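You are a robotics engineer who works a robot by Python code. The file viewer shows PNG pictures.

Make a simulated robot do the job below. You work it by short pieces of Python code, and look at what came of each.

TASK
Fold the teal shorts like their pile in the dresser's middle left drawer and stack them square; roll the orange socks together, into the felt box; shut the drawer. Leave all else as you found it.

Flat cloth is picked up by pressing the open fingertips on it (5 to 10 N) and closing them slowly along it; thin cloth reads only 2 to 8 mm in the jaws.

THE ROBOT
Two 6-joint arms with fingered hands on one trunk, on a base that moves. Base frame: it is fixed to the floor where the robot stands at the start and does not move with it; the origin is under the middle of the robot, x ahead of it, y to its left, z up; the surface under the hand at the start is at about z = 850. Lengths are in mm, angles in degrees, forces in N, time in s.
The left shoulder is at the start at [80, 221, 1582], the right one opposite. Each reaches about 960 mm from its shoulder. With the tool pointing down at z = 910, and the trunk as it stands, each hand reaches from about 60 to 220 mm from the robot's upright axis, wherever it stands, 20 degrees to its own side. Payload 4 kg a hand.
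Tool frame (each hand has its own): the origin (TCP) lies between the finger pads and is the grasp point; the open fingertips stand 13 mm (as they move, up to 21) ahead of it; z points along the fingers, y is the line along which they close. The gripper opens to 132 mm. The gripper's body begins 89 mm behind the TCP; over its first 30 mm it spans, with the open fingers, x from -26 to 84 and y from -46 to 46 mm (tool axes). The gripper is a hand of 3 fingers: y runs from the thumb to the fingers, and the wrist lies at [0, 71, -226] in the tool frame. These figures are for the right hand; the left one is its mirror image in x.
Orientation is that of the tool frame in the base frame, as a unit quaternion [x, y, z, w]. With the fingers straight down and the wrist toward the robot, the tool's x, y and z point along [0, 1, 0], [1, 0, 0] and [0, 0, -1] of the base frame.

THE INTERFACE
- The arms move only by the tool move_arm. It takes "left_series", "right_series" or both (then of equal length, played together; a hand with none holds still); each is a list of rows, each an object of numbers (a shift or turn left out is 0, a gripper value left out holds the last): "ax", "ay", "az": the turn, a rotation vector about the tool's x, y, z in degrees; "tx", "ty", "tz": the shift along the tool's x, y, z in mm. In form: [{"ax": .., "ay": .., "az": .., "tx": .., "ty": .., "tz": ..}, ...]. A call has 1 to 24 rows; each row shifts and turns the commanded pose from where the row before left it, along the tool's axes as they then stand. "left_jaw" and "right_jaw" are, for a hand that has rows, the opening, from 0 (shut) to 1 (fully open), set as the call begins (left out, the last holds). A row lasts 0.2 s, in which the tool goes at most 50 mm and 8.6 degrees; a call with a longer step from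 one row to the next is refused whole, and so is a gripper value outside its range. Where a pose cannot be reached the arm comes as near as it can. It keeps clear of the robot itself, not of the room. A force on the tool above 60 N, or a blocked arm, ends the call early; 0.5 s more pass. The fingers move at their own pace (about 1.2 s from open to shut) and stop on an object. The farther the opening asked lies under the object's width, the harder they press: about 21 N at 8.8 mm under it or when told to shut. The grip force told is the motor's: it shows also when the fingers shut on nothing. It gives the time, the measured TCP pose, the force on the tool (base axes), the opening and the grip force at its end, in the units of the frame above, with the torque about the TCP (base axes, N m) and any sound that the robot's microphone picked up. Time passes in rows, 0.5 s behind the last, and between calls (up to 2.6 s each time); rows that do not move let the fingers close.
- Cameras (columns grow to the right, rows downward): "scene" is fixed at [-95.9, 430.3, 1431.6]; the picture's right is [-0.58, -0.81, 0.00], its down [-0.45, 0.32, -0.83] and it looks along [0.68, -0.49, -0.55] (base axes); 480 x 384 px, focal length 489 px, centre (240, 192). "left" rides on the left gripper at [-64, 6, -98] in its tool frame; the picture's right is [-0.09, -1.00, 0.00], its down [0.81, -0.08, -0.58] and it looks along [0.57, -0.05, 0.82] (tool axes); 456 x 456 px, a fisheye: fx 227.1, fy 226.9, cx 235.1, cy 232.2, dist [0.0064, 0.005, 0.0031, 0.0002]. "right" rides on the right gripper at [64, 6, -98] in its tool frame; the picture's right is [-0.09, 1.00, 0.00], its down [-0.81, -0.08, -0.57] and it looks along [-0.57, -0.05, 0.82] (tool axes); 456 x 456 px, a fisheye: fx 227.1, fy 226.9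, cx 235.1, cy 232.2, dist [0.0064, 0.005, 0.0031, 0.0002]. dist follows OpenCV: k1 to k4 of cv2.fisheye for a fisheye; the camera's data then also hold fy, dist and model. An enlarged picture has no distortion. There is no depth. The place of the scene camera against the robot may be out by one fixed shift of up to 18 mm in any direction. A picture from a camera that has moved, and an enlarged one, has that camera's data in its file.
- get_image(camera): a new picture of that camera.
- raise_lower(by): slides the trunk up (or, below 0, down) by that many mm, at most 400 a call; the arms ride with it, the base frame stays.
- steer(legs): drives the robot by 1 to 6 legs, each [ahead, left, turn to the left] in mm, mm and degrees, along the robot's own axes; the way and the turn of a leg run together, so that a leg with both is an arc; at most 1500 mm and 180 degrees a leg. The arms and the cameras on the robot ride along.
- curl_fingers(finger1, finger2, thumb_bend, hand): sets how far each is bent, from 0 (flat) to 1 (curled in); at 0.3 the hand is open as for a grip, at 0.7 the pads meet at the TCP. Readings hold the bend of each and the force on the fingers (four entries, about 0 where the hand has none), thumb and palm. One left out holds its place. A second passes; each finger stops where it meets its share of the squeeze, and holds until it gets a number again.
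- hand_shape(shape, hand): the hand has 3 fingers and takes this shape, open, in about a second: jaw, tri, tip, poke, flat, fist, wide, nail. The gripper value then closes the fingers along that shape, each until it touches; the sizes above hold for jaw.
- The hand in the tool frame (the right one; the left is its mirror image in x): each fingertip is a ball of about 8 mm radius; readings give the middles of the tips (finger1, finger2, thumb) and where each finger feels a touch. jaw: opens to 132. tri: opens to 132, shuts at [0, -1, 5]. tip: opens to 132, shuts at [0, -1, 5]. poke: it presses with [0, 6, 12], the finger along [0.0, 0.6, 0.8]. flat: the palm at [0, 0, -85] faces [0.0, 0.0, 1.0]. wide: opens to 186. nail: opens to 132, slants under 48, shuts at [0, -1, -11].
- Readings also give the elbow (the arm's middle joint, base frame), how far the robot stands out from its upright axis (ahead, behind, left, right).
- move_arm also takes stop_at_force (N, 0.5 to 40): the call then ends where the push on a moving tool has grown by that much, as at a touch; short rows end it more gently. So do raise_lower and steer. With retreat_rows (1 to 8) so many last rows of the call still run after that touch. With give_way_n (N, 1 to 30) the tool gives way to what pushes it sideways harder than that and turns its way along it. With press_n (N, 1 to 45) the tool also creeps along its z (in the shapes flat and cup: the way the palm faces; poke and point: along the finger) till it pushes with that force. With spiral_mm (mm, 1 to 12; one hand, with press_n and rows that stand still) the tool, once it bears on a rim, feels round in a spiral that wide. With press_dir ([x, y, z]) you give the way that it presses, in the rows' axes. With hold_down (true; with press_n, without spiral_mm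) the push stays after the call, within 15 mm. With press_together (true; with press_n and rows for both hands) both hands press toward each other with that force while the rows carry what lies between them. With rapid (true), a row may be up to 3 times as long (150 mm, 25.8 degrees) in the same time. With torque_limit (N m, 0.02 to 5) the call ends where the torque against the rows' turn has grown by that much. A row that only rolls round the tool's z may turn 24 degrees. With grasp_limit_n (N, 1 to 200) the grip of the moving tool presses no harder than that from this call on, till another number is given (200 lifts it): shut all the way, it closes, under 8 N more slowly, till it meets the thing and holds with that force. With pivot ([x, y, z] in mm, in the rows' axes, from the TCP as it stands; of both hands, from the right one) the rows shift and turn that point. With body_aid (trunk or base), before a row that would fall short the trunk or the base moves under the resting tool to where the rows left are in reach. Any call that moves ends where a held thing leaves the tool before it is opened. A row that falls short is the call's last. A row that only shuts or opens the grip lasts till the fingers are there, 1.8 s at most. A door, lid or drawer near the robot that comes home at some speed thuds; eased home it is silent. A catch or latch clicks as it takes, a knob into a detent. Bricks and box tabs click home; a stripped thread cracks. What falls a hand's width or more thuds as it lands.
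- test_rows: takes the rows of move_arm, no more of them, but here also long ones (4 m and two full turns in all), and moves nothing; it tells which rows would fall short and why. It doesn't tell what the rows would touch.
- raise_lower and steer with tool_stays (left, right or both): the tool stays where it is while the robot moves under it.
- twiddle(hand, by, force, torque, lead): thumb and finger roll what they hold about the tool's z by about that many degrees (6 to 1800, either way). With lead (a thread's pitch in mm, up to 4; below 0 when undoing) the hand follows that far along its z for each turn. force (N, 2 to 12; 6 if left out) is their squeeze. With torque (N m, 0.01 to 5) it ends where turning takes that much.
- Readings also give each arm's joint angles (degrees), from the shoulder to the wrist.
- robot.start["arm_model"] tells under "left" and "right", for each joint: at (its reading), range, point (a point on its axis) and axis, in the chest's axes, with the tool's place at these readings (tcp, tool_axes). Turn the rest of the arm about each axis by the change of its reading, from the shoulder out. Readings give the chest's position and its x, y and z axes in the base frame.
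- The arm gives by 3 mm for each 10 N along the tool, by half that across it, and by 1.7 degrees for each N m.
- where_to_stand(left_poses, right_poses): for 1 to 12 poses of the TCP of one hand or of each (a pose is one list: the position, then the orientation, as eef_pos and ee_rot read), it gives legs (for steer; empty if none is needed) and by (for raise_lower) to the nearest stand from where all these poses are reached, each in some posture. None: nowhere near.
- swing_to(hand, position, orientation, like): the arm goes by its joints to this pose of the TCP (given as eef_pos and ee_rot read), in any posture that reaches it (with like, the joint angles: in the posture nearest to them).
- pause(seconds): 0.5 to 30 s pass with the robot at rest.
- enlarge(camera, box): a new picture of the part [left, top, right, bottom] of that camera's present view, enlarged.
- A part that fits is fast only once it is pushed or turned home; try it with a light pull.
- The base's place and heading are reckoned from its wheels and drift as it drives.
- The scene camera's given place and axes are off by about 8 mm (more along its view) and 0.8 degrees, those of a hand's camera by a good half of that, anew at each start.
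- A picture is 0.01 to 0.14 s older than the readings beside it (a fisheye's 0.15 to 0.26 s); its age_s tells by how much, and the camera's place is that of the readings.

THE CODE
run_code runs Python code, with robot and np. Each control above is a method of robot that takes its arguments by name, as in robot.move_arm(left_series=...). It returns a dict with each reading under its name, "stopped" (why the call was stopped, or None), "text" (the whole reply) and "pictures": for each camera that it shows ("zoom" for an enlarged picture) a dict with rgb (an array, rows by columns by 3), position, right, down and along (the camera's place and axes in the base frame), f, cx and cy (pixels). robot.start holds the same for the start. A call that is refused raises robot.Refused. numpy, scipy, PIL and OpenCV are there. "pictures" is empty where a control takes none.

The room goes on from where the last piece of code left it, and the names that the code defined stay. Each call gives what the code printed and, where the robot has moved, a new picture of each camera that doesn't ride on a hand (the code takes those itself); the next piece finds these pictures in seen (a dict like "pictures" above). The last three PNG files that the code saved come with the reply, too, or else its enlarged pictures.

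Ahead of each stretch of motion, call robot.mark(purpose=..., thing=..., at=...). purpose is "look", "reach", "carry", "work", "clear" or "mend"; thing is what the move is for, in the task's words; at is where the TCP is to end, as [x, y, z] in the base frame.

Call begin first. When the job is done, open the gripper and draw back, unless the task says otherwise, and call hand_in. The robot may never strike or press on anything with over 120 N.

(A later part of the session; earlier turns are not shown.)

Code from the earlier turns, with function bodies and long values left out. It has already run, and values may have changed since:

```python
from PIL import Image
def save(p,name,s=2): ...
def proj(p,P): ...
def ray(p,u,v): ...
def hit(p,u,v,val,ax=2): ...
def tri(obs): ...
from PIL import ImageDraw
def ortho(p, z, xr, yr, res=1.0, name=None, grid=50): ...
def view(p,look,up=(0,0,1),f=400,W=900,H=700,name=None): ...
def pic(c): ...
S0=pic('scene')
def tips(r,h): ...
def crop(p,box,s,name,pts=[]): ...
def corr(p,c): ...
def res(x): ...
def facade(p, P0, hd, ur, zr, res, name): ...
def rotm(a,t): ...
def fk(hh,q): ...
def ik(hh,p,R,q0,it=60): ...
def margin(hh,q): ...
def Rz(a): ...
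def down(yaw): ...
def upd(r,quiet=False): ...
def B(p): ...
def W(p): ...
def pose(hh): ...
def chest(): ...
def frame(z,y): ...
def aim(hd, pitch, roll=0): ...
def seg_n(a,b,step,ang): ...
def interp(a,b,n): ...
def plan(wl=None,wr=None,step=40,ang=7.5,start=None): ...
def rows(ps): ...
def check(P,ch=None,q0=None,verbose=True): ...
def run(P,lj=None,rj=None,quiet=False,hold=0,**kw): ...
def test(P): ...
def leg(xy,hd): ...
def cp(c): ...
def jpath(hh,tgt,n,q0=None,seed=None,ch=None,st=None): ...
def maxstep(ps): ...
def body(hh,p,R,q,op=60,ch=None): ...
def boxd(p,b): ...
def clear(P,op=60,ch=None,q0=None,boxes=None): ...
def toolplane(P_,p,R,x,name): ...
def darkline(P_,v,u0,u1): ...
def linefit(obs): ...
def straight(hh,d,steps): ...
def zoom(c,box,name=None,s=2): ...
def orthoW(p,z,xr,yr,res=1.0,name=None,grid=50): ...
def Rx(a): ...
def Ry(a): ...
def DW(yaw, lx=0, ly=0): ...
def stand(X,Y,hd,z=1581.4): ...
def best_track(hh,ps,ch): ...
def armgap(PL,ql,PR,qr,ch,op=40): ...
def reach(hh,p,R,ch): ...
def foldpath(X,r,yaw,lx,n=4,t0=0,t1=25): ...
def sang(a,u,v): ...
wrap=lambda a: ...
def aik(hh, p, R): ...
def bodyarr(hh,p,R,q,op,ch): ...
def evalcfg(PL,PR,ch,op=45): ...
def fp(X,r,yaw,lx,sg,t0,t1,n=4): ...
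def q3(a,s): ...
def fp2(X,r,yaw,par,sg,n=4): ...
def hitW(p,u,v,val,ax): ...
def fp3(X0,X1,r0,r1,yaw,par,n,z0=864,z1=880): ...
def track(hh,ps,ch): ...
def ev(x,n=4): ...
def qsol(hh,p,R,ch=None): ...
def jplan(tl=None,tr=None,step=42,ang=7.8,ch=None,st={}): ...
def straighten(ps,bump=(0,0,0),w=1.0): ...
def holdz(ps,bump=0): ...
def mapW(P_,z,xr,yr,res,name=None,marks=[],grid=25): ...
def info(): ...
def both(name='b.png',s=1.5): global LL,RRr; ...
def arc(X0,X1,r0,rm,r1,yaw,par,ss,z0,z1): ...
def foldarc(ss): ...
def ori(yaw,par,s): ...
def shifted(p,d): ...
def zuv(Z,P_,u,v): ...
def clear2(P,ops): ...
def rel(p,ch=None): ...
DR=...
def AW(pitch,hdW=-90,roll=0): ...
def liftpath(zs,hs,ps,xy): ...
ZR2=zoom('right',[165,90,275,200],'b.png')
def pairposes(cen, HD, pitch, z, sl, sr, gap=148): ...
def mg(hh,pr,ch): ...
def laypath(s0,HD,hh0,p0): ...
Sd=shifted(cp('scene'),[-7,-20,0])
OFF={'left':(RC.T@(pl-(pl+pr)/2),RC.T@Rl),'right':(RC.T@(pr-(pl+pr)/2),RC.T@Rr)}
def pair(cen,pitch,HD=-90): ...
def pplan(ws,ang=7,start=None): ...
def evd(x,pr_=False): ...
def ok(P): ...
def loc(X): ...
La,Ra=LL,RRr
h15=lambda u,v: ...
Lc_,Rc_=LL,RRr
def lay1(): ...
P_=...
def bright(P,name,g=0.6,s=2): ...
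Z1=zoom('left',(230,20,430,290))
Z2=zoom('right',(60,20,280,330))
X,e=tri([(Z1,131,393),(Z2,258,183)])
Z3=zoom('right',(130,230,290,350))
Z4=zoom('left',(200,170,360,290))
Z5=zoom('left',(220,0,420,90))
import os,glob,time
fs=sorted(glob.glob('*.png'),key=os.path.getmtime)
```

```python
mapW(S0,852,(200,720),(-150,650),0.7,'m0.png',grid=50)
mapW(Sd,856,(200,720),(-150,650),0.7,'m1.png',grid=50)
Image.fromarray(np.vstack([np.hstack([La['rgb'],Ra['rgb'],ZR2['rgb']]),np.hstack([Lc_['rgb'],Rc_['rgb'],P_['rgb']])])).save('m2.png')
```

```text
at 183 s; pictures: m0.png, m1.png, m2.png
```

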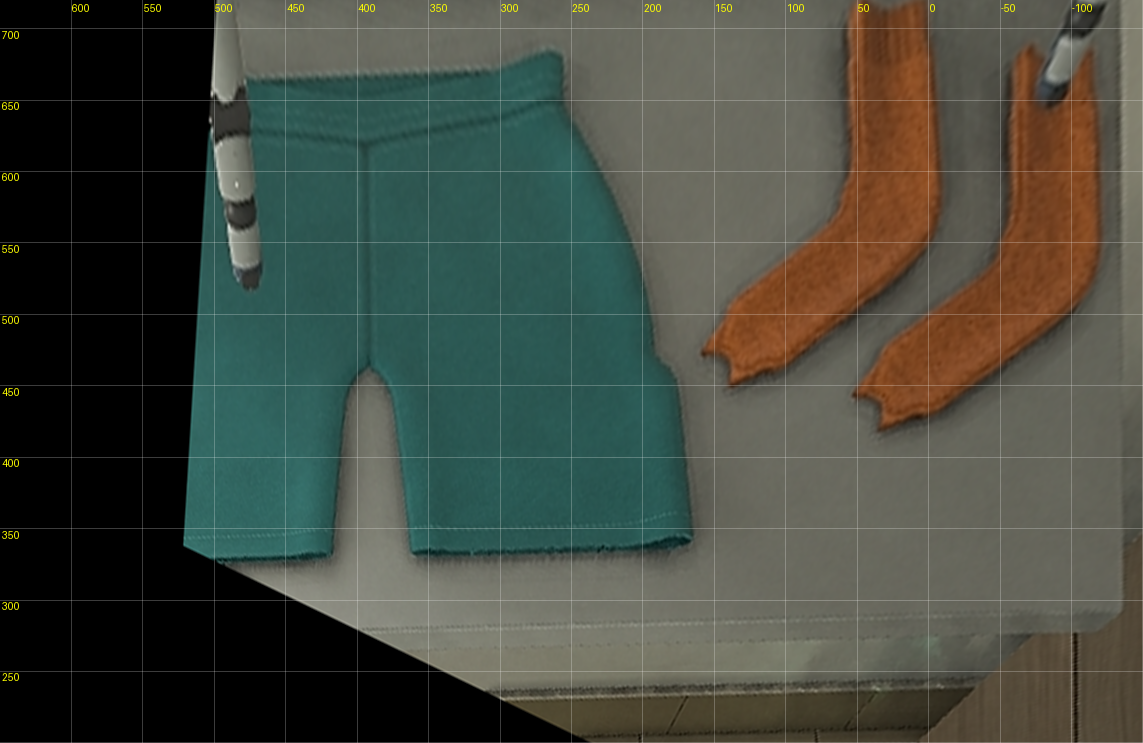

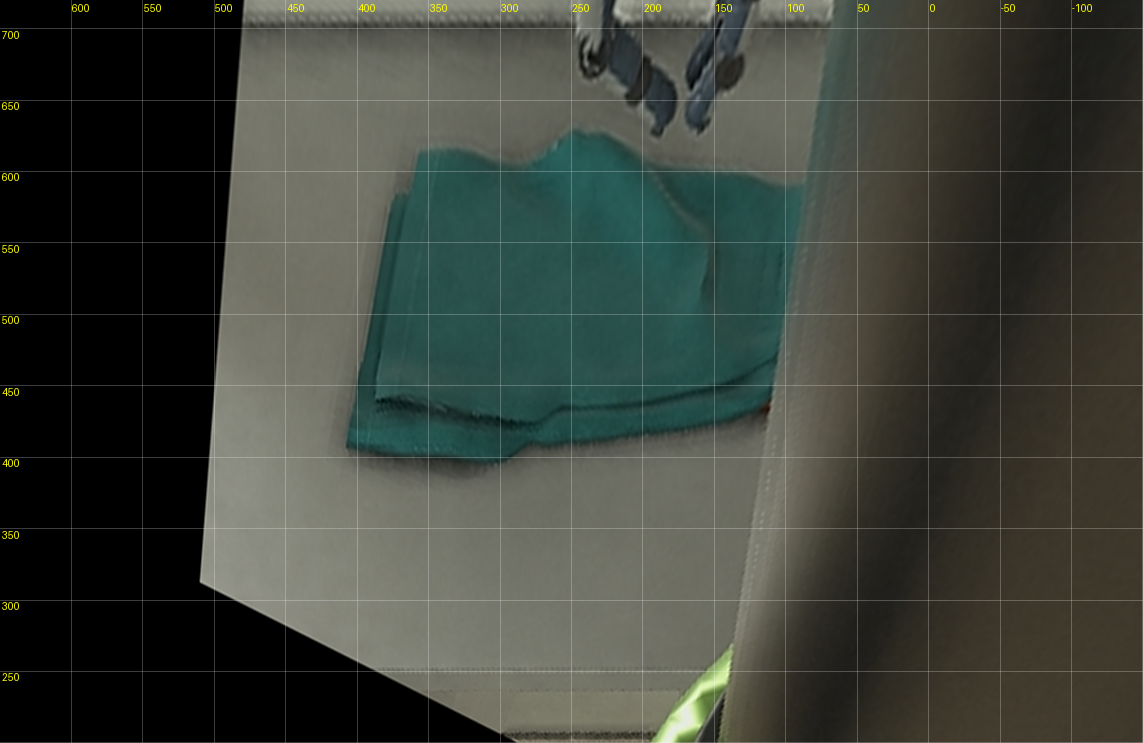

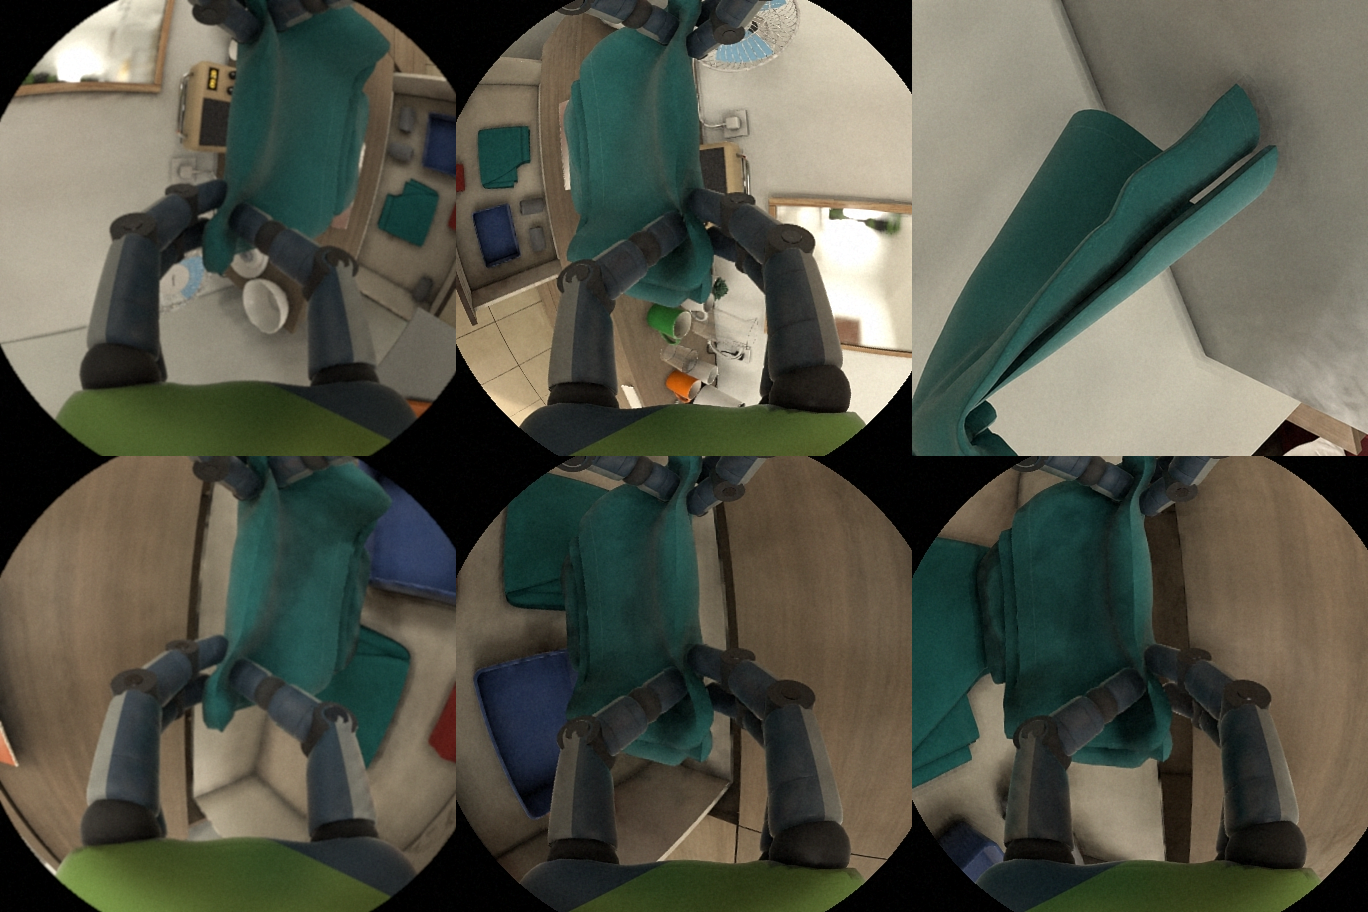

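View /workdir/runs/start0/a.png

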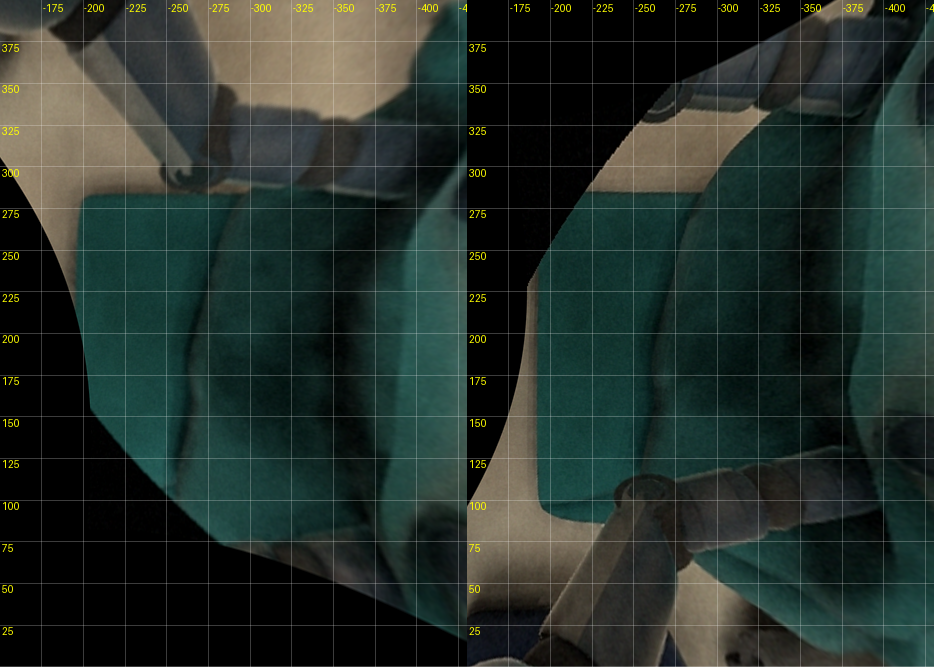

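View /workdir/runs/start0/c.png

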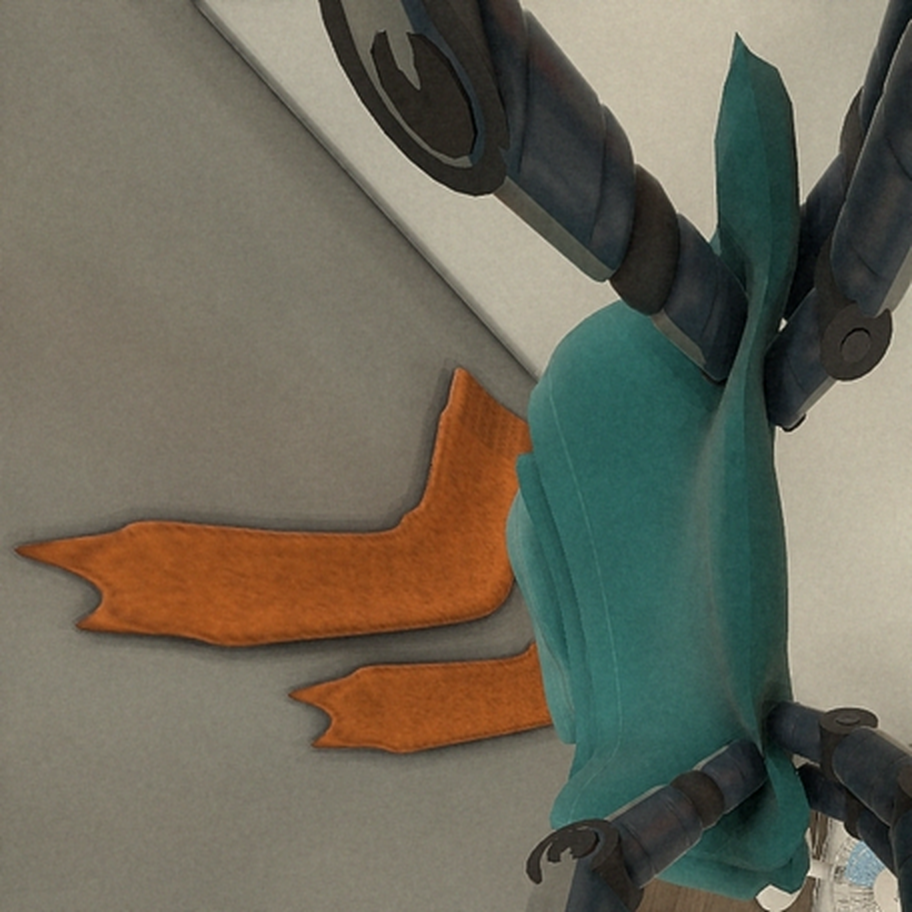

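```python
print(hitW(P_,66,144,335,2).round(), hitW(P_,70,190,335,2).round(), hitW(P_,88,80,335,2).round())
I=mapW(P_,335,(0,340),(-450,-130),0.5); J=mapW(Ra,330,(0,340),(-450,-130),0.5)
a=np.hstack([np.array(I),np.array(J)]); Image.fromarray((255*(a/255.)**0.65).astype(np.uint8)).save('m0.png')
S=cp('scene'); save(S,'m1.png',2)
print(proj(S,B((200,-380,335))))
```

```text
[ 223. -355.  335.] [ 177. -354.  335.] [ 300. -386.  335.]
[464.  400.3]
at 183 s; pictures: m0.png, m1.png
```

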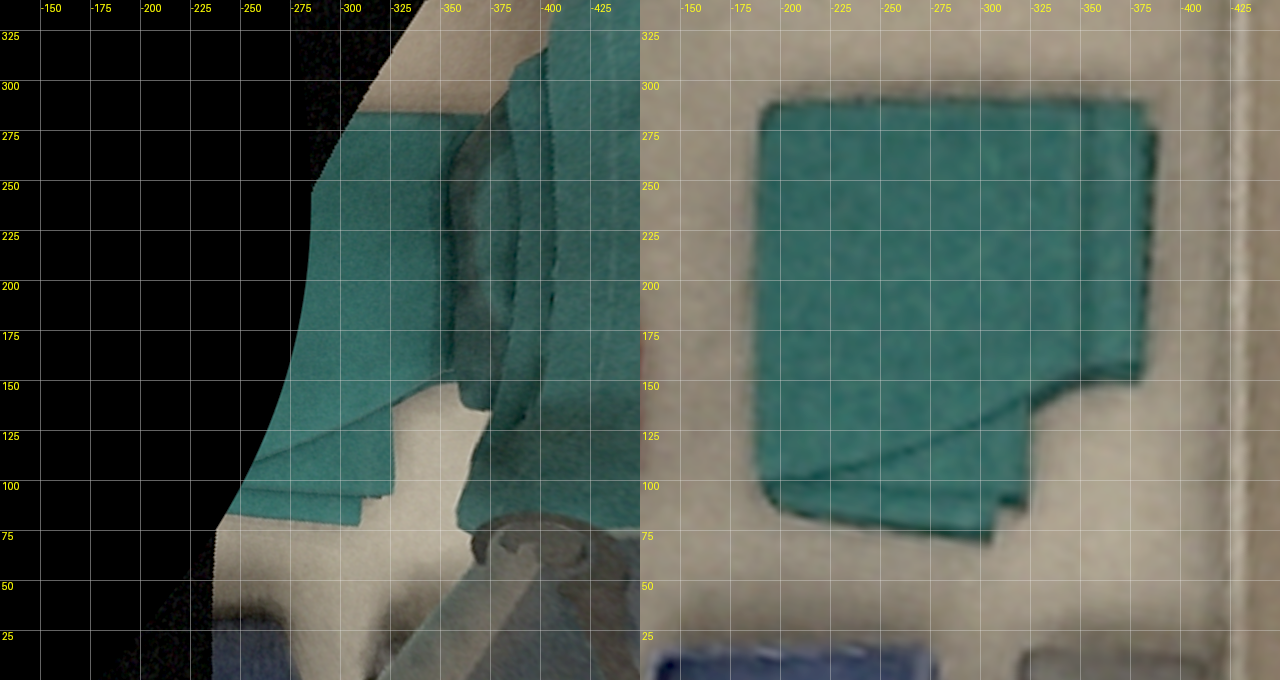

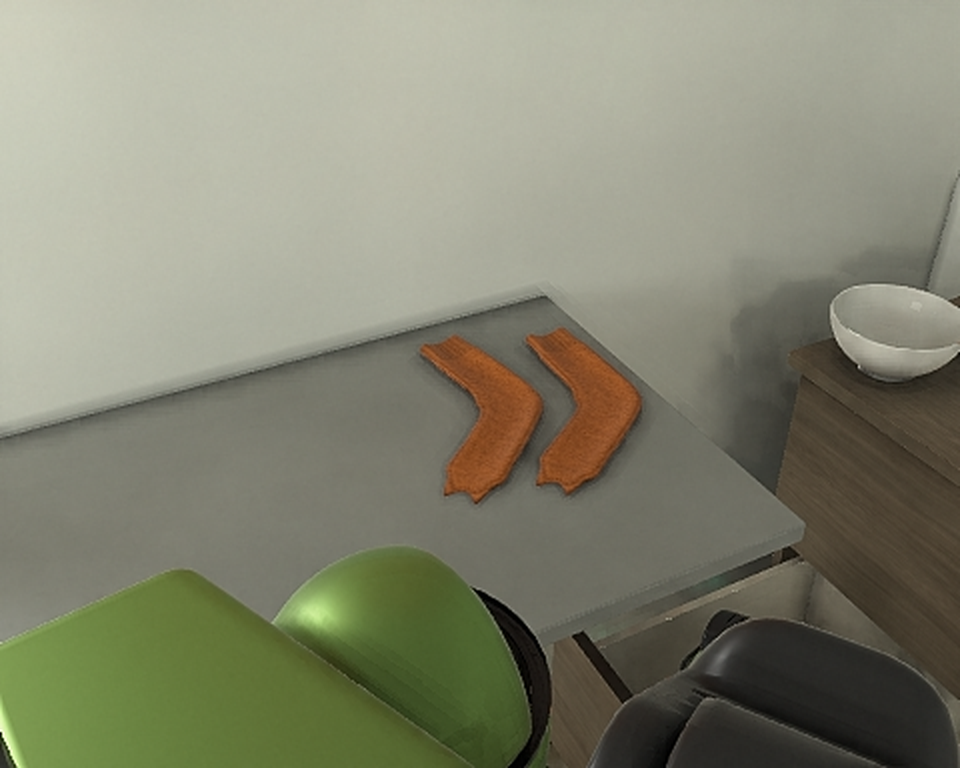

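```python
p,R=pose('right')
Cn=np.array([RRr['right'],RRr['down'],RRr['along']]).T
Mrel=R.T@Cn; prel=R.T@(RRr['position']-p)
def tcp_of(Pc):
    Cc=np.array([Pc['right'],Pc['down'],Pc['along']]).T; Rr=Cc@Mrel.T; return Pc['position']-Rr@prel,Rr
for nm,Pc,pts in [('P_',P_,[(66,144),(70,190),(84,150),(96,150),(110,150)]),('Rc_',Rc_,[(111,184),(118,170),(124,150),(138,150)])]:
    pp,Rr=tcp_of(Pc); print(nm,W(pp).round(),W(Rr[:,2]).round(2))
    for u,v in pts:
        print('  ',(u,v),[ (hitW(Pc,u,v,W(pp)[2]-d,2)-W(pp))[1].round() for d in (100,120,140,160,180)])
print(OFF)
```

```text
P_ [ 140. -334.  504.] [ 0.3 -0.9 -0.2]
   (66, 144) [np.float64(23.0), np.float64(10.0), np.float64(-3.0), np.float64(-16.0), np.float64(-28.0)]
   (70, 190) [np.float64(23.0), np.float64(11.0), np.float64(-2.0), np.float64(-15.0), np.float64(-27.0)]
   (84, 150) [np.float64(8.0), np.float64(-7.0), np.float64(-22.0), np.float64(-37.0), np.float64(-52.0)]
   (96, 150) [np.float64(-4.0), np.float64(-21.0), np.float64(-37.0), np.float64(-54.0), np.float64(-71.0)]
   (110, 150) [np.float64(-19.0), np.float64(-37.0), np.float64(-56.0), np.float64(-75.0), np.float64(-94.0)]
Rc_ [ -12. -235.  556.] [ 0.3 -0.8 -0.5]
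   (111, 184) [np.float64(17.0), np.float64(9.0), np.float64(-0.0), np.float64(-9.0), np.float64(-18.0)]
   (118, 170) [np.float64(10.0), np.float64(-0.0), np.float64(-10.0), np.float64(-19.0), np.float64(-29.0)]
   (124, 150) [np.float64(2.0), np.float64(-8.0), np.float64(-19.0), np.float64(-29.0), np.float64(-40.0)]
   (138, 150) [np.float64(-11.0), np.float64(-23.0), np.float64(-36.0), np.float64(-48.0), np.float64(-60.0)]
{'left': (array([57.6,  0.1,  1. ]), array([[ 1. ,  0. , -0.2],
       [ 0. ,  1. ,  0. ],
       [ 0.2, -0. ,  1. ]])), 'right': (array([-57.6,  -0.1,  -1. ]), array([[ 0.9,  0. ,  0.3],
       [-0. ,  1. ,  0. ],
       [-0.3, -0. ,  0.9]]))}
at 183 s; pictures: none, as the robot has not moved
```

```python
Image.fromarray((255*(np.hstack([P_['rgb'],Rc_['rgb']])/255.)**0.7).astype(np.uint8)).resize((1368,684),Image.BICUBIC).save('m0.png')
def draw(Pc,lines,s=1.5):
    I=Image.fromarray((255*(Pc['rgb']/255.)**0.7).astype(np.uint8)).resize((int(456*s),int(456*s)),Image.BICUBIC); D=ImageDraw.Draw(I)
    for (a_,b_,col) in lines:
        for t in np.linspace(0,1,25):
            u,v=proj(Pc,B(np.array(a_)*(1-t)+np.array(b_)*t)); D.ellipse([(u+.5)*s-1,(v+.5)*s-1,(u+.5)*s+1,(v+.5)*s+1],fill=col)
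    return np.array(I)
ln=[((-50,-371,527),(400,-371,527),(255,0,0))]
Image.fromarray(np.vstack([np.hstack([draw(P_,ln),draw(Rc_,ln)]),np.hstack([draw(LL,ln),draw(RRr,ln)])])).save('m0.png')
# finger outline in the tool frame
p,R=pose('left')
for nm,(u,v) in {'tip':(330,290),'j1':(275,288),'j2':(205,340),'j1top':(255,280),'j2top':(172,335)}.items():
    o=R.T@(LL['position']-p); d=R.T@ray(LL,u/1.5,v/1.5); x=-12 if 'top' in nm or nm=='tip' else -21; print(nm,(o+d*(x-o[0])/d[0]).round())
```

```text
tip [-12.  11.   5.]
j1 [-21.  27. -15.]
j2 [-21.  38. -44.]
j1top [-12.  40.   9.]
j2top [-12.  55. -31.]
at 183 s; pictures: m0.png
```

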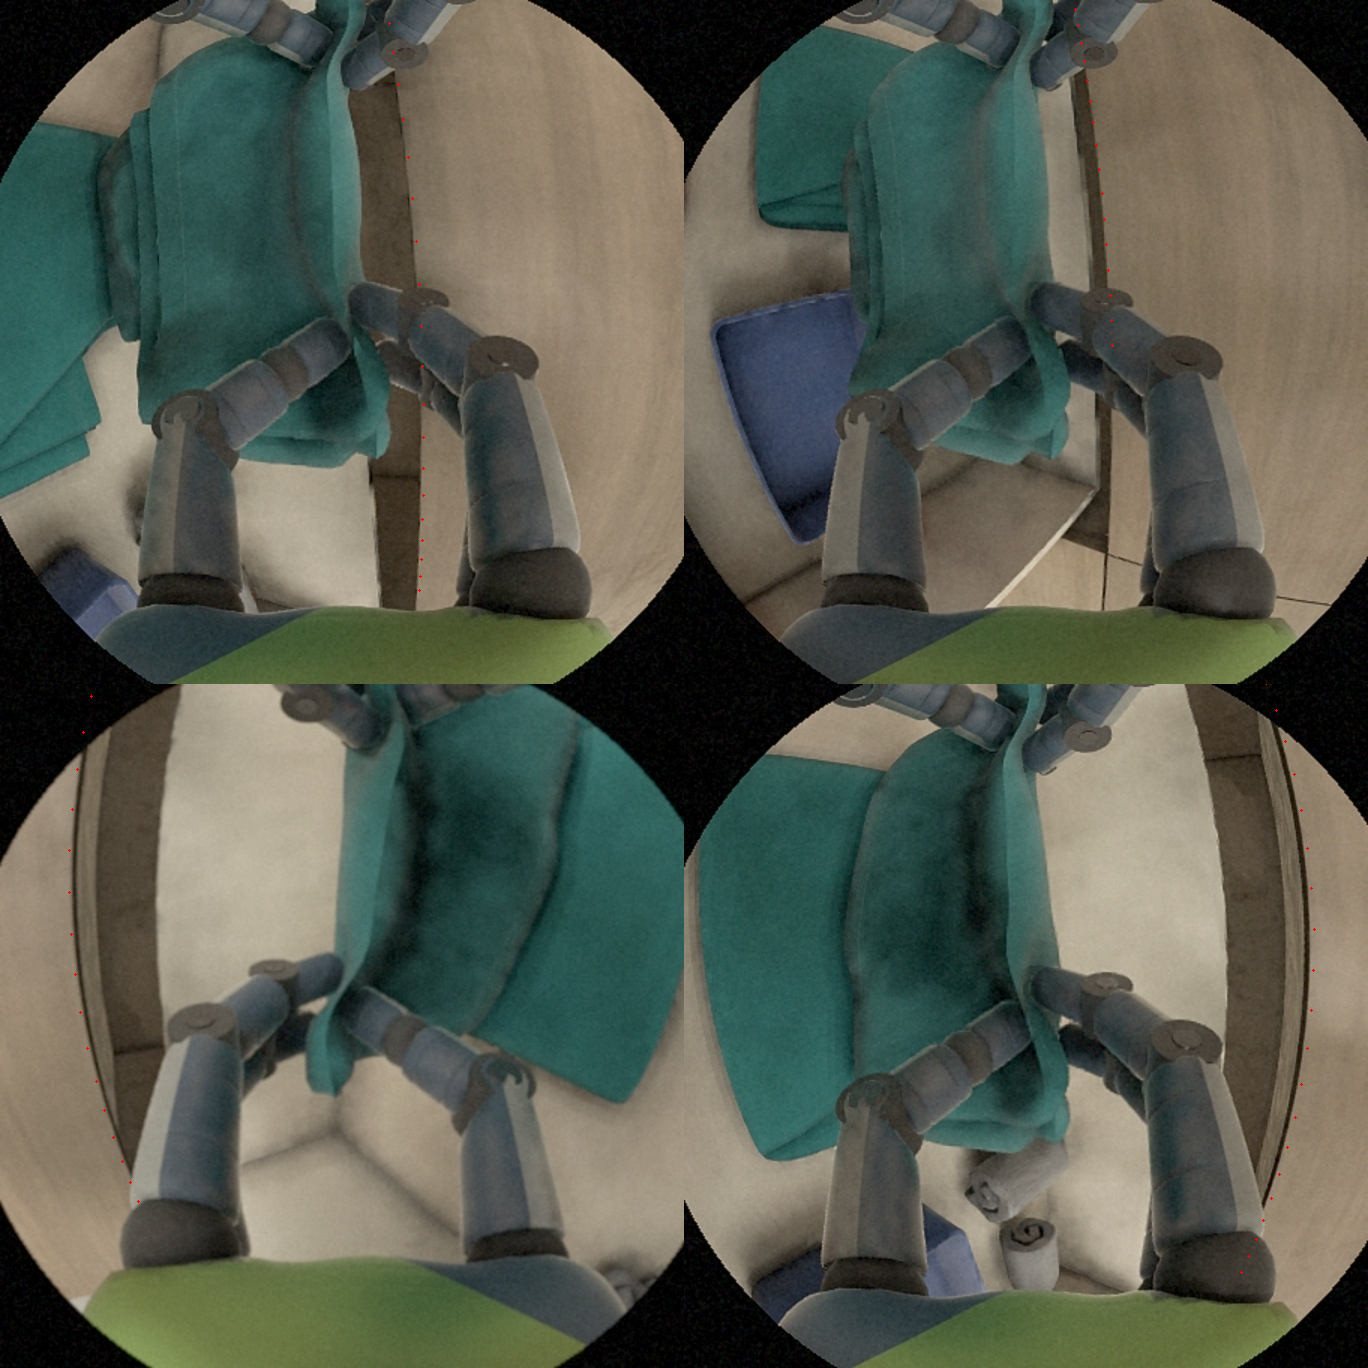

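```python
print(hitW(LL,96/1.5,200/1.5,-392,1).round(), hitW(LL,75/1.5,200/1.5,-372,1).round(), hitW(LL,157/1.5,200/1.5,-430,1).round())
for pt in (12,6,0):
    P=pplan([((199,-320,478),22,-90,22),((199,-349,524),pt,-90,18)])
    print(pt,len(P['left'])); check(P); clear(P,op=8,boxes=DR); print(ok(P))
```

```text
[ 209. -392.  516.] [ 209. -372.  524.] [ 210. -430.  479.]
12 8
  left rows 7 err 0.2 margin 32 jump 4 end q [ 16.5  20.3   0.   78.5  25.7 -69.2 -39. ] min|j6| 69
  right rows 7 err 0.3 margin 51 jump 4 end q [-36.9  32.1   0.   59.3 -16.3 -54.2  31.6] min|j6| 54
  left {'wall': (333, 2, 9), 'table': (44, 0, 15), 'upper': (3, 7, 0), 'top': (193, 7, 9), 'pull': (144, 7, 4), 'front': (37, 0, 10), 'side': (408, 0, 13)}
  right {'wall': (505, 0, 7), 'table': (197, 7, 9), 'upper': (4, 7, 1), 'top': (191, 7, 9), 'pull': (140, 7, 4), 'front': (50, 0, 10), 'side': (152, 3, 13)}
  arms (-11, 0, 7, 7)
True
6 8
  left rows 7 err 0.1 margin 32 jump 4 end q [ 17.   18.6   0.   77.3  30.2 -62.  -43.5] min|j6| 62
  right rows 7 err 0.1 margin 51 jump 4 end q [-37.6  31.1   0.   57.3 -23.1 -47.8  35.6] min|j6| 48
  left {'wall': (333, 2, 9), 'table': (44, 0, 15), 'upper': (4, 7, 0), 'top': (200, 7, 3), 'pull': (150, 7, 4), 'front': (35, 7, 10), 'side': (408, 0, 13)}
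  right {'wall': (505, 0, 7), 'table': (207, 3, 9), 'upper': (5, 7, 1), 'top': (201, 7, 4), 'pull': (145, 7, 4), 'front': (47, 7, 10), 'side': (152, 3, 13)}
  arms (-11, 0, 7, 7)
True
0 8
  left rows 7 err 0.1 margin 32 jump 6 end q [ 17.4  17.5   0.   75.2  35.8 -54.8 -49.2] min|j6| 55
  right rows 7 err 0.1 margin 51 jump 7 end q [-38.2  30.7   0.   54.3 -31.7 -41.4  41.6] min|j6| 41
  left {'wall': (333, 2, 9), 'table': (44, 0, 15), 'upper': (6, 7, 0), 'top': (203, 0, 9), 'pull': (156, 7, 4), 'front': (17, 7, 10), 'side': (408, 0, 13)}
  right {'wall': (505, 0, 7), 'table': (207, 3, 9), 'upper': (6, 7, 1), 'top': (204, 0, 9), 'pull': (150, 7, 4), 'front': (29, 7, 10), 'side': (152, 3, 13)}
  arms (-11, 0, 7, 7)
True
at 183 s; pictures: scene
```

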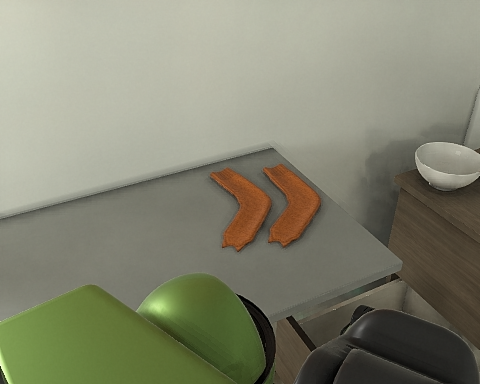

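```python
P=pplan([((199,-322,478),20,-90,22),((199,-351,521),3,-90,16)])
clear(P,op=8,boxes=DR)
if ok(P):
    robot.mark(purpose='mend',thing='teal shorts',at=P['left'][-1][0].round().tolist())
    r=run(P); info(); both('b.png')
    Z1=zoom('right',(20,60,250,330)); bright(Z1,'z1.png')
```

```text
left {'wall': (333, 2, 9), 'table': (44, 0, 15), 'upper': (3, 7, 0), 'top': (203, 0, 9), 'pull': (155, 7, 4), 'front': (24, 7, 10), 'side': (408, 0, 13)}
  right {'wall': (505, 0, 7), 'table': (211, 3, 9), 'upper': (4, 7, 1), 'top': (204, 0, 9), 'pull': (150, 7, 4), 'front': (37, 7, 10), 'side': (152, 3, 13)}
  arms (-11, 0, 7, 7)
t 185.0 stopped None base [-65.3, 379.2, -91.8] chest [-68.5, 375.9, 960.5]
  left W [ 257.  -351.7  520.4] F [-2.6, 1.4, -1.2] open 6.2 grip 20.6 q [17.3, 17.7, 0.0, 76.5, 33.3, -58.4, -46.7]
  right W [ 141.7 -350.3  521.1] F [2.1, -0.2, -1.5] open 9.7 grip 21.0 q [-37.8, 30.2, 0.0, 56.7, -26.7, -44.4, 37.6]
  dF L [-2.1  0.2 -0.9] R [3.2 1.5 0.8] fingers [0.0, 0.0, 0.1, 0.1, 0.1, 0.1] [0.0, 0.0, 0.1, 0.1, 0.1, 0.1]
at 186 s; pictures: scene, b.png, z1.png
```

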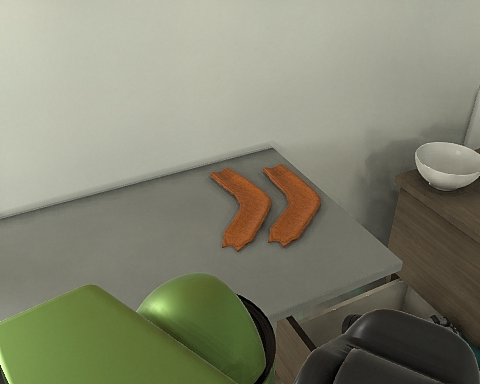

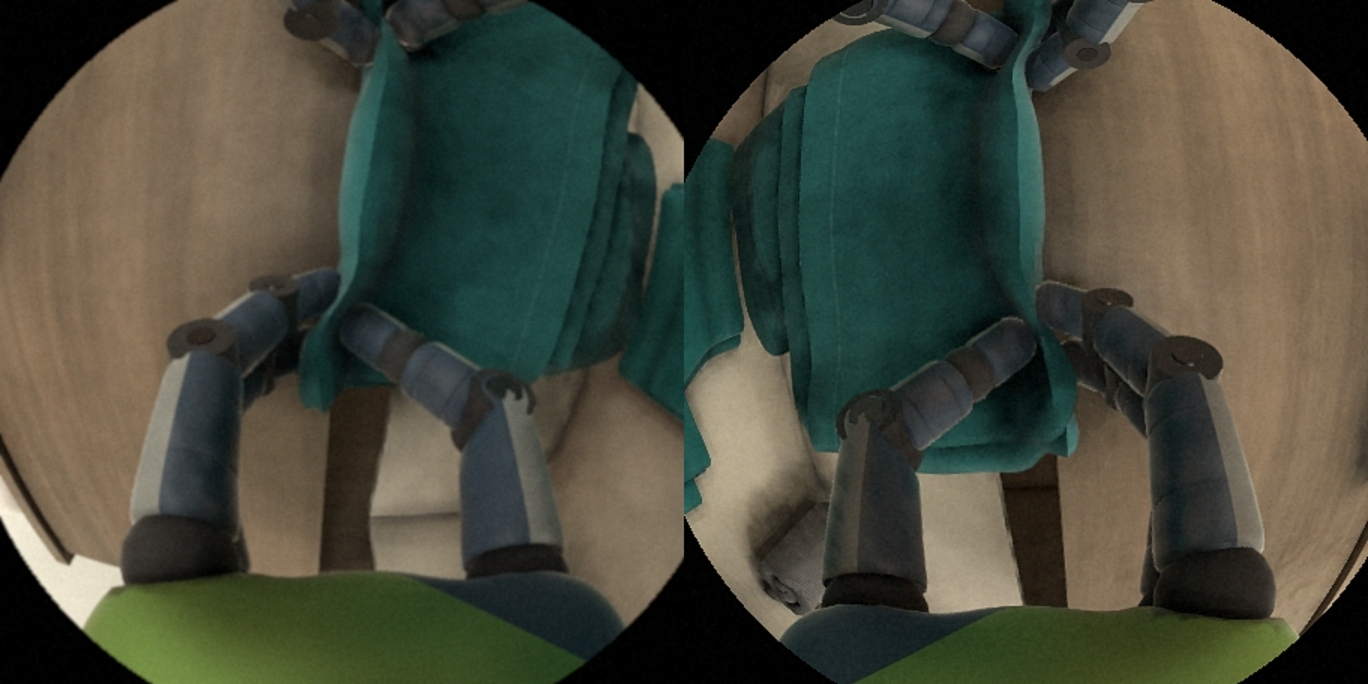

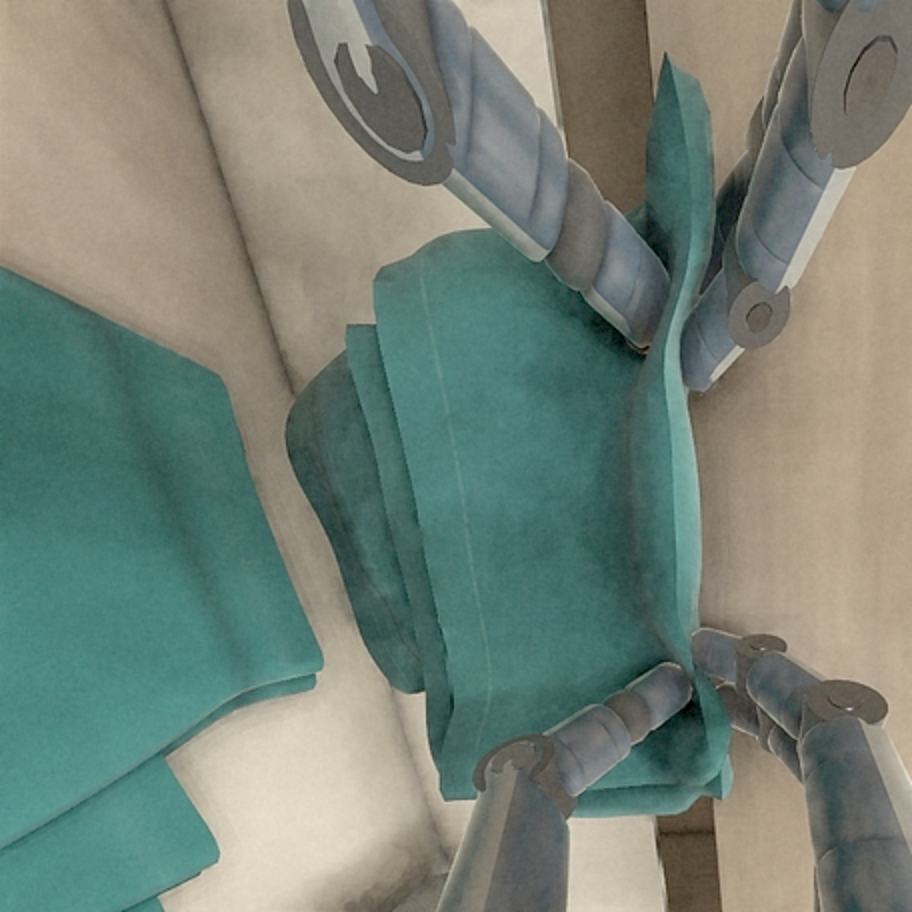

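```python
Z2=zoom('left',(290,60,456,290)); bright(Z2,'z2.png')
for nm,(u,v) in {'pile back L':(222,377),'pile back R':(320,662),'waist bulge':(286,435),'waist mid':(325,530),'waist R':(395,690),'hem2':(385,520),'hem1':(420,520),'stitch':(465,520)}.items():
    print(nm,[tuple(hitW(Z1,u/2,v/2,z,2)[:2].round()) for z in (333,345,360,380,400,420)])
bright(Z1,'z1.png')
```

```text
pile back L [(np.float64(283.0), np.float64(-386.0)), (np.float64(276.0), np.float64(-377.0)), (np.float64(267.0), np.float64(-365.0)), (np.float64(256.0), np.float64(-350.0)), (np.float64(245.0), np.float64(-335.0)), (np.float64(233.0), np.float64(-319.0))]
pile back R [(np.float64(161.0), np.float64(-383.0)), (np.float64(161.0), np.float64(-374.0)), (np.float64(162.0), np.float64(-363.0)), (np.float64(163.0), np.float64(-348.0)), (np.float64(164.0), np.float64(-333.0)), (np.float64(165.0), np.float64(-317.0))]
waist bulge [(np.float64(269.0), np.float64(-403.0)), (np.float64(263.0), np.float64(-393.0)), (np.float64(255.0), np.float64(-380.0)), (np.float64(246.0), np.float64(-363.0)), (np.float64(236.0), np.float64(-346.0)), (np.float64(226.0), np.float64(-329.0))]
waist mid [(np.float64(227.0), np.float64(-406.0)), (np.float64(224.0), np.float64(-396.0)), (np.float64(219.0), np.float64(-383.0)), (np.float64(214.0), np.float64(-365.0)), (np.float64(208.0), np.float64(-348.0)), (np.float64(202.0), np.float64(-331.0))]
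waist R [(np.float64(138.0), np.float64(-415.0)), (np.float64(140.0), np.float64(-404.0)), (np.float64(142.0), np.float64(-391.0)), (np.float64(145.0), np.float64(-372.0)), (np.float64(149.0), np.float64(-354.0)), (np.float64(152.0), np.float64(-336.0))]
hem2 [(np.float64(241.0), np.float64(-443.0)), (np.float64(237.0), np.float64(-430.0)), (np.float64(231.0), np.float64(-415.0)), (np.float64(224.0), np.float64(-393.0)), (np.float64(217.0), np.float64(-372.0)), (np.float64(210.0), np.float64(-351.0))]
hem1 [(np.float64(247.0), np.float64(-470.0)), (np.float64(243.0), np.float64(-456.0)), (np.float64(237.0), np.float64(-438.0)), (np.float64(229.0), np.float64(-414.0)), (np.float64(221.0), np.float64(-390.0)), (np.float64(213.0), np.float64(-367.0))]
stitch [(np.float64(259.0), np.float64(-517.0)), (np.float64(253.0), np.float64(-500.0)), (np.float64(246.0), np.float64(-478.0)), (np.float64(238.0), np.float64(-450.0)), (np.float64(229.0), np.float64(-421.0)), (np.float64(220.0), np.float64(-393.0))]
at 187 s; pictures: z2.png, z1.png
```

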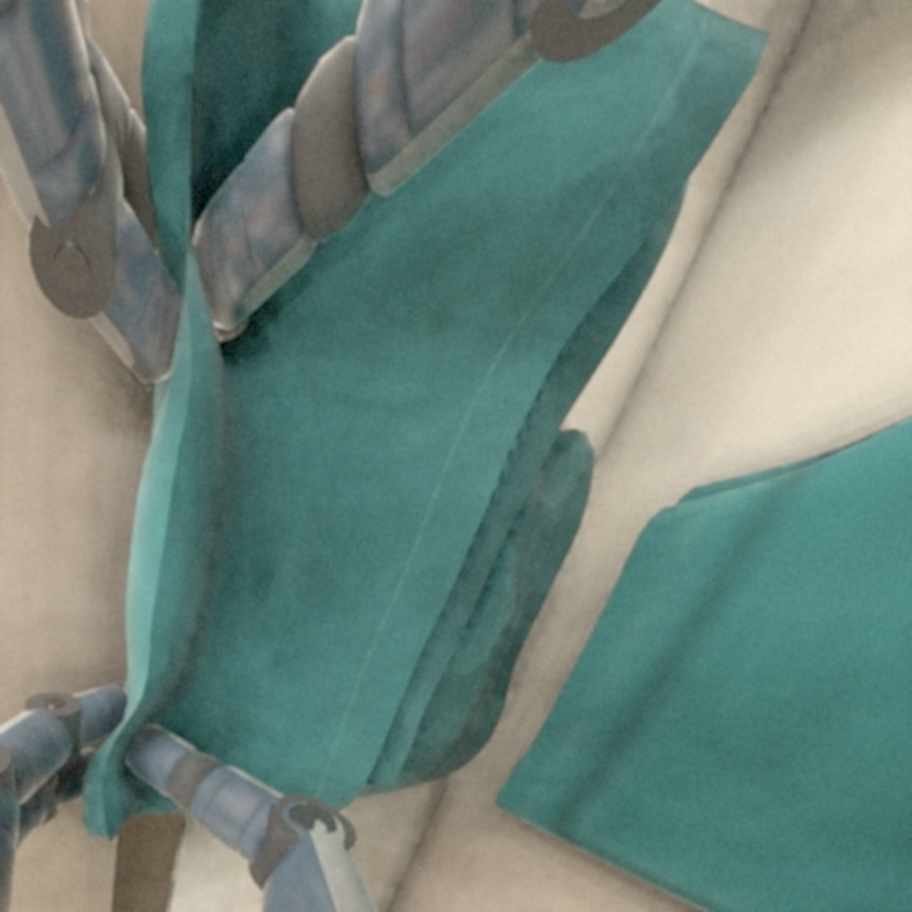

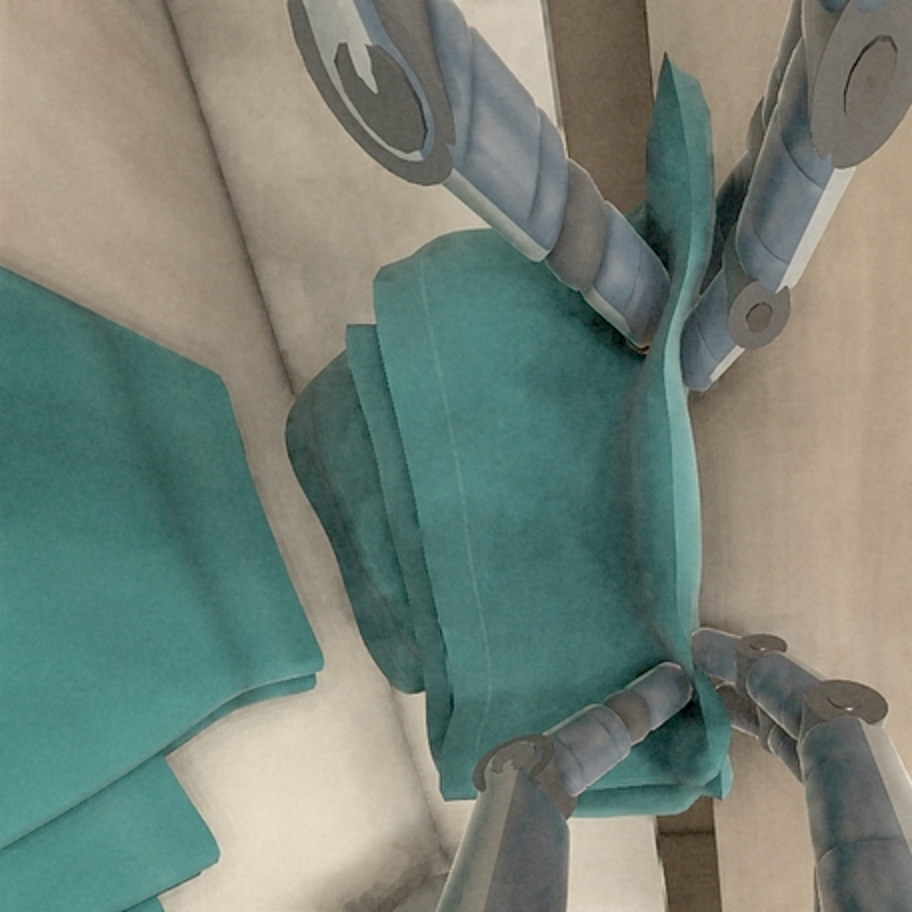

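```python
for nm,(a_,b_) in {'waist R':((403,691),(580,431)),'hem1 R':((442,798),(768,33)),'hem1 L':((378,272),(355,800)),'hem2 L':((348,325),(372,782)),'bulge':((287,425),(485,750)),'pile L':((222,377),(497,802)),'pile R':((320,660),(655,515)),'stitch L':((420,268),(325,795))}.items():
    X,e=tri([(Z1,a_[0]/2,a_[1]/2),(Z2,b_[0]/2,b_[1]/2)]); print(nm,W(X).round(),np.round(e,1))
```

```text
waist R [ 145. -373.  388.] [3.3 3.3]
hem1 R [ 108. -338.  424.] [1.2 1.2]
hem1 L [ 264. -339.  450.] [0.1 0.1]
hem2 L [ 262. -350.  432.] [3.5 3.5]
bulge [ 250. -366.  379.] [0.8 0.8]
pile L [ 281. -385.  337.] [1.2 1.2]
pile R [ 162. -377.  344.] [1.7 1.7]
stitch L [ 262. -337.  463.] [0.5 0.5]
at 187 s; pictures: none, as the robot has not moved
```

```python
P=pplan([((199,-355,499),3,-90,14),((199,-370,486),3,-90,12),((199,-358,470),8,-90,14),((199,-314,427),26,-90,16),((199,-290,408),36,-90,14)])
print(len(P['left'])); check(P); clear(P,op=8,boxes=DR)
# finger outline against the edge of the top drawer
for k in P:
    m=1e9
    for p_,R_ in P[k]:
        for a_,r_ in [((12,11,5),8.5),((-12,11,5),8.5),((12,27,-15),10),((-12,27,-15),10),((12,38,-44),14),((-12,38,-44),14)]:
            m=min(m,boxd(W(p_+R_@np.array(a_,float)),((-1100,-900,524),(530,-372,802)))-r_)
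    print(k,round(m,1))
print(ok(P))
```

```text
14
  left rows 13 err 0.3 margin 32 jump 5 end q [ 16.3  21.1   0.   69.9  14.7 -82.7 -34.7] min|j6| 51
  right rows 13 err 0.1 margin 36 jump 6 end q [-36.8  34.2   0.   47.9   1.9 -61.9  29.1] min|j6| 34
  left {'wall': (331, 0, 9), 'table': (42, 4, 15), 'upper': (3, 0, 0), 'top': (206, 0, 3), 'pull': (156, 0, 4), 'front': (5, 4, 10), 'side': (408, 13, 13)}
  right {'wall': (505, 2, 7), 'table': (224, 0, 9), 'upper': (3, 0, 1), 'top': (206, 0, 4), 'pull': (150, 0, 4), 'front': (25, 2, 10), 'side': (153, 0, 13)}
  arms (-10, 1, 7, 7)
left 2.3
right 2.6
True
at 187 s; pictures: scene
```

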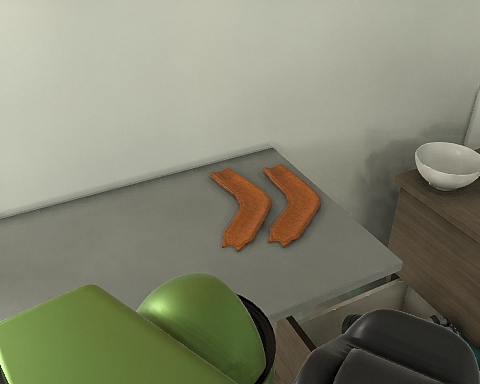

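```python
P=pplan([((199,-351,498),4,-90,14),((199,-368,484),5,-90,11),((199,-369,481),6,-90,11),((199,-357,468),11,-90,12),((199,-314,427),27,-90,16),((199,-290,408),36,-90,14)])
clear(P,op=8,boxes=DR); mm=[]
for k in P:
    m=1e9
    for p_,R_ in P[k][1:]:
        for a_,r_ in [((12,11,5),8.5),((-12,11,5),8.5),((12,27,-15),10),((-12,27,-15),10),((12,38,-44),14),((-12,38,-44),14)]:
            m=min(m,boxd(W(p_+R_@np.array(a_,float)),((-1100,-900,524),(530,-372,802)))-r_)
    mm.append(m)
print(mm)
if min(mm)>2.5 and ok(P):
    robot.mark(purpose='carry',thing='teal shorts',at=P['left'][-1][0].round().tolist())
    r=run(P); info(); both('b.png')
    Z1=zoom('right',(60,20,280,330)); Z2=zoom('left',(230,20,430,290)); bright(Z1,'z1.png'); bright(Z2,'z2.png')
```

```text
left {'wall': (331, 0, 9), 'table': (42, 5, 15), 'upper': (3, 0, 0), 'top': (206, 0, 3), 'pull': (156, 0, 4), 'front': (9, 3, 10), 'side': (408, 5, 13)}
  right {'wall': (505, 2, 7), 'table': (224, 0, 9), 'upper': (3, 0, 1), 'top': (206, 0, 4), 'pull': (150, 0, 4), 'front': (25, 2, 10), 'side': (153, 0, 13)}
  arms (-10, 1, 7, 7)
[np.float64(4.266778958484647), np.float64(4.610897358816818)]
t 190.2 stopped None base [-65.3, 379.2, -91.8] chest [-68.5, 376.0, 960.6]
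  left W [ 256.5 -290.7  408. ] F [-1.4, -0.3, -0.2] open 6.0 grip 21.3 q [16.3, 20.3, 0.0, 71.5, 14.6, -83.3, -34.5]
  right W [ 141.4 -289.1  408.4] F [2.5, -0.5, 0.1] open 9.4 grip 21.1 q [-37.1, 33.1, 0.0, 50.0, 1.2, -62.4, 29.9]
  dF L [-0.6 -1.2  0.1] R [3.6 1.3 2.4] fingers [0.0, 0.0, 0.1, 0.0, 0.1, 0.0] [0.0, 0.0, 0.1, 0.1, 0.1, 0.0]
at 190 s; pictures: scene, b.png, z1.png, z2.png
```

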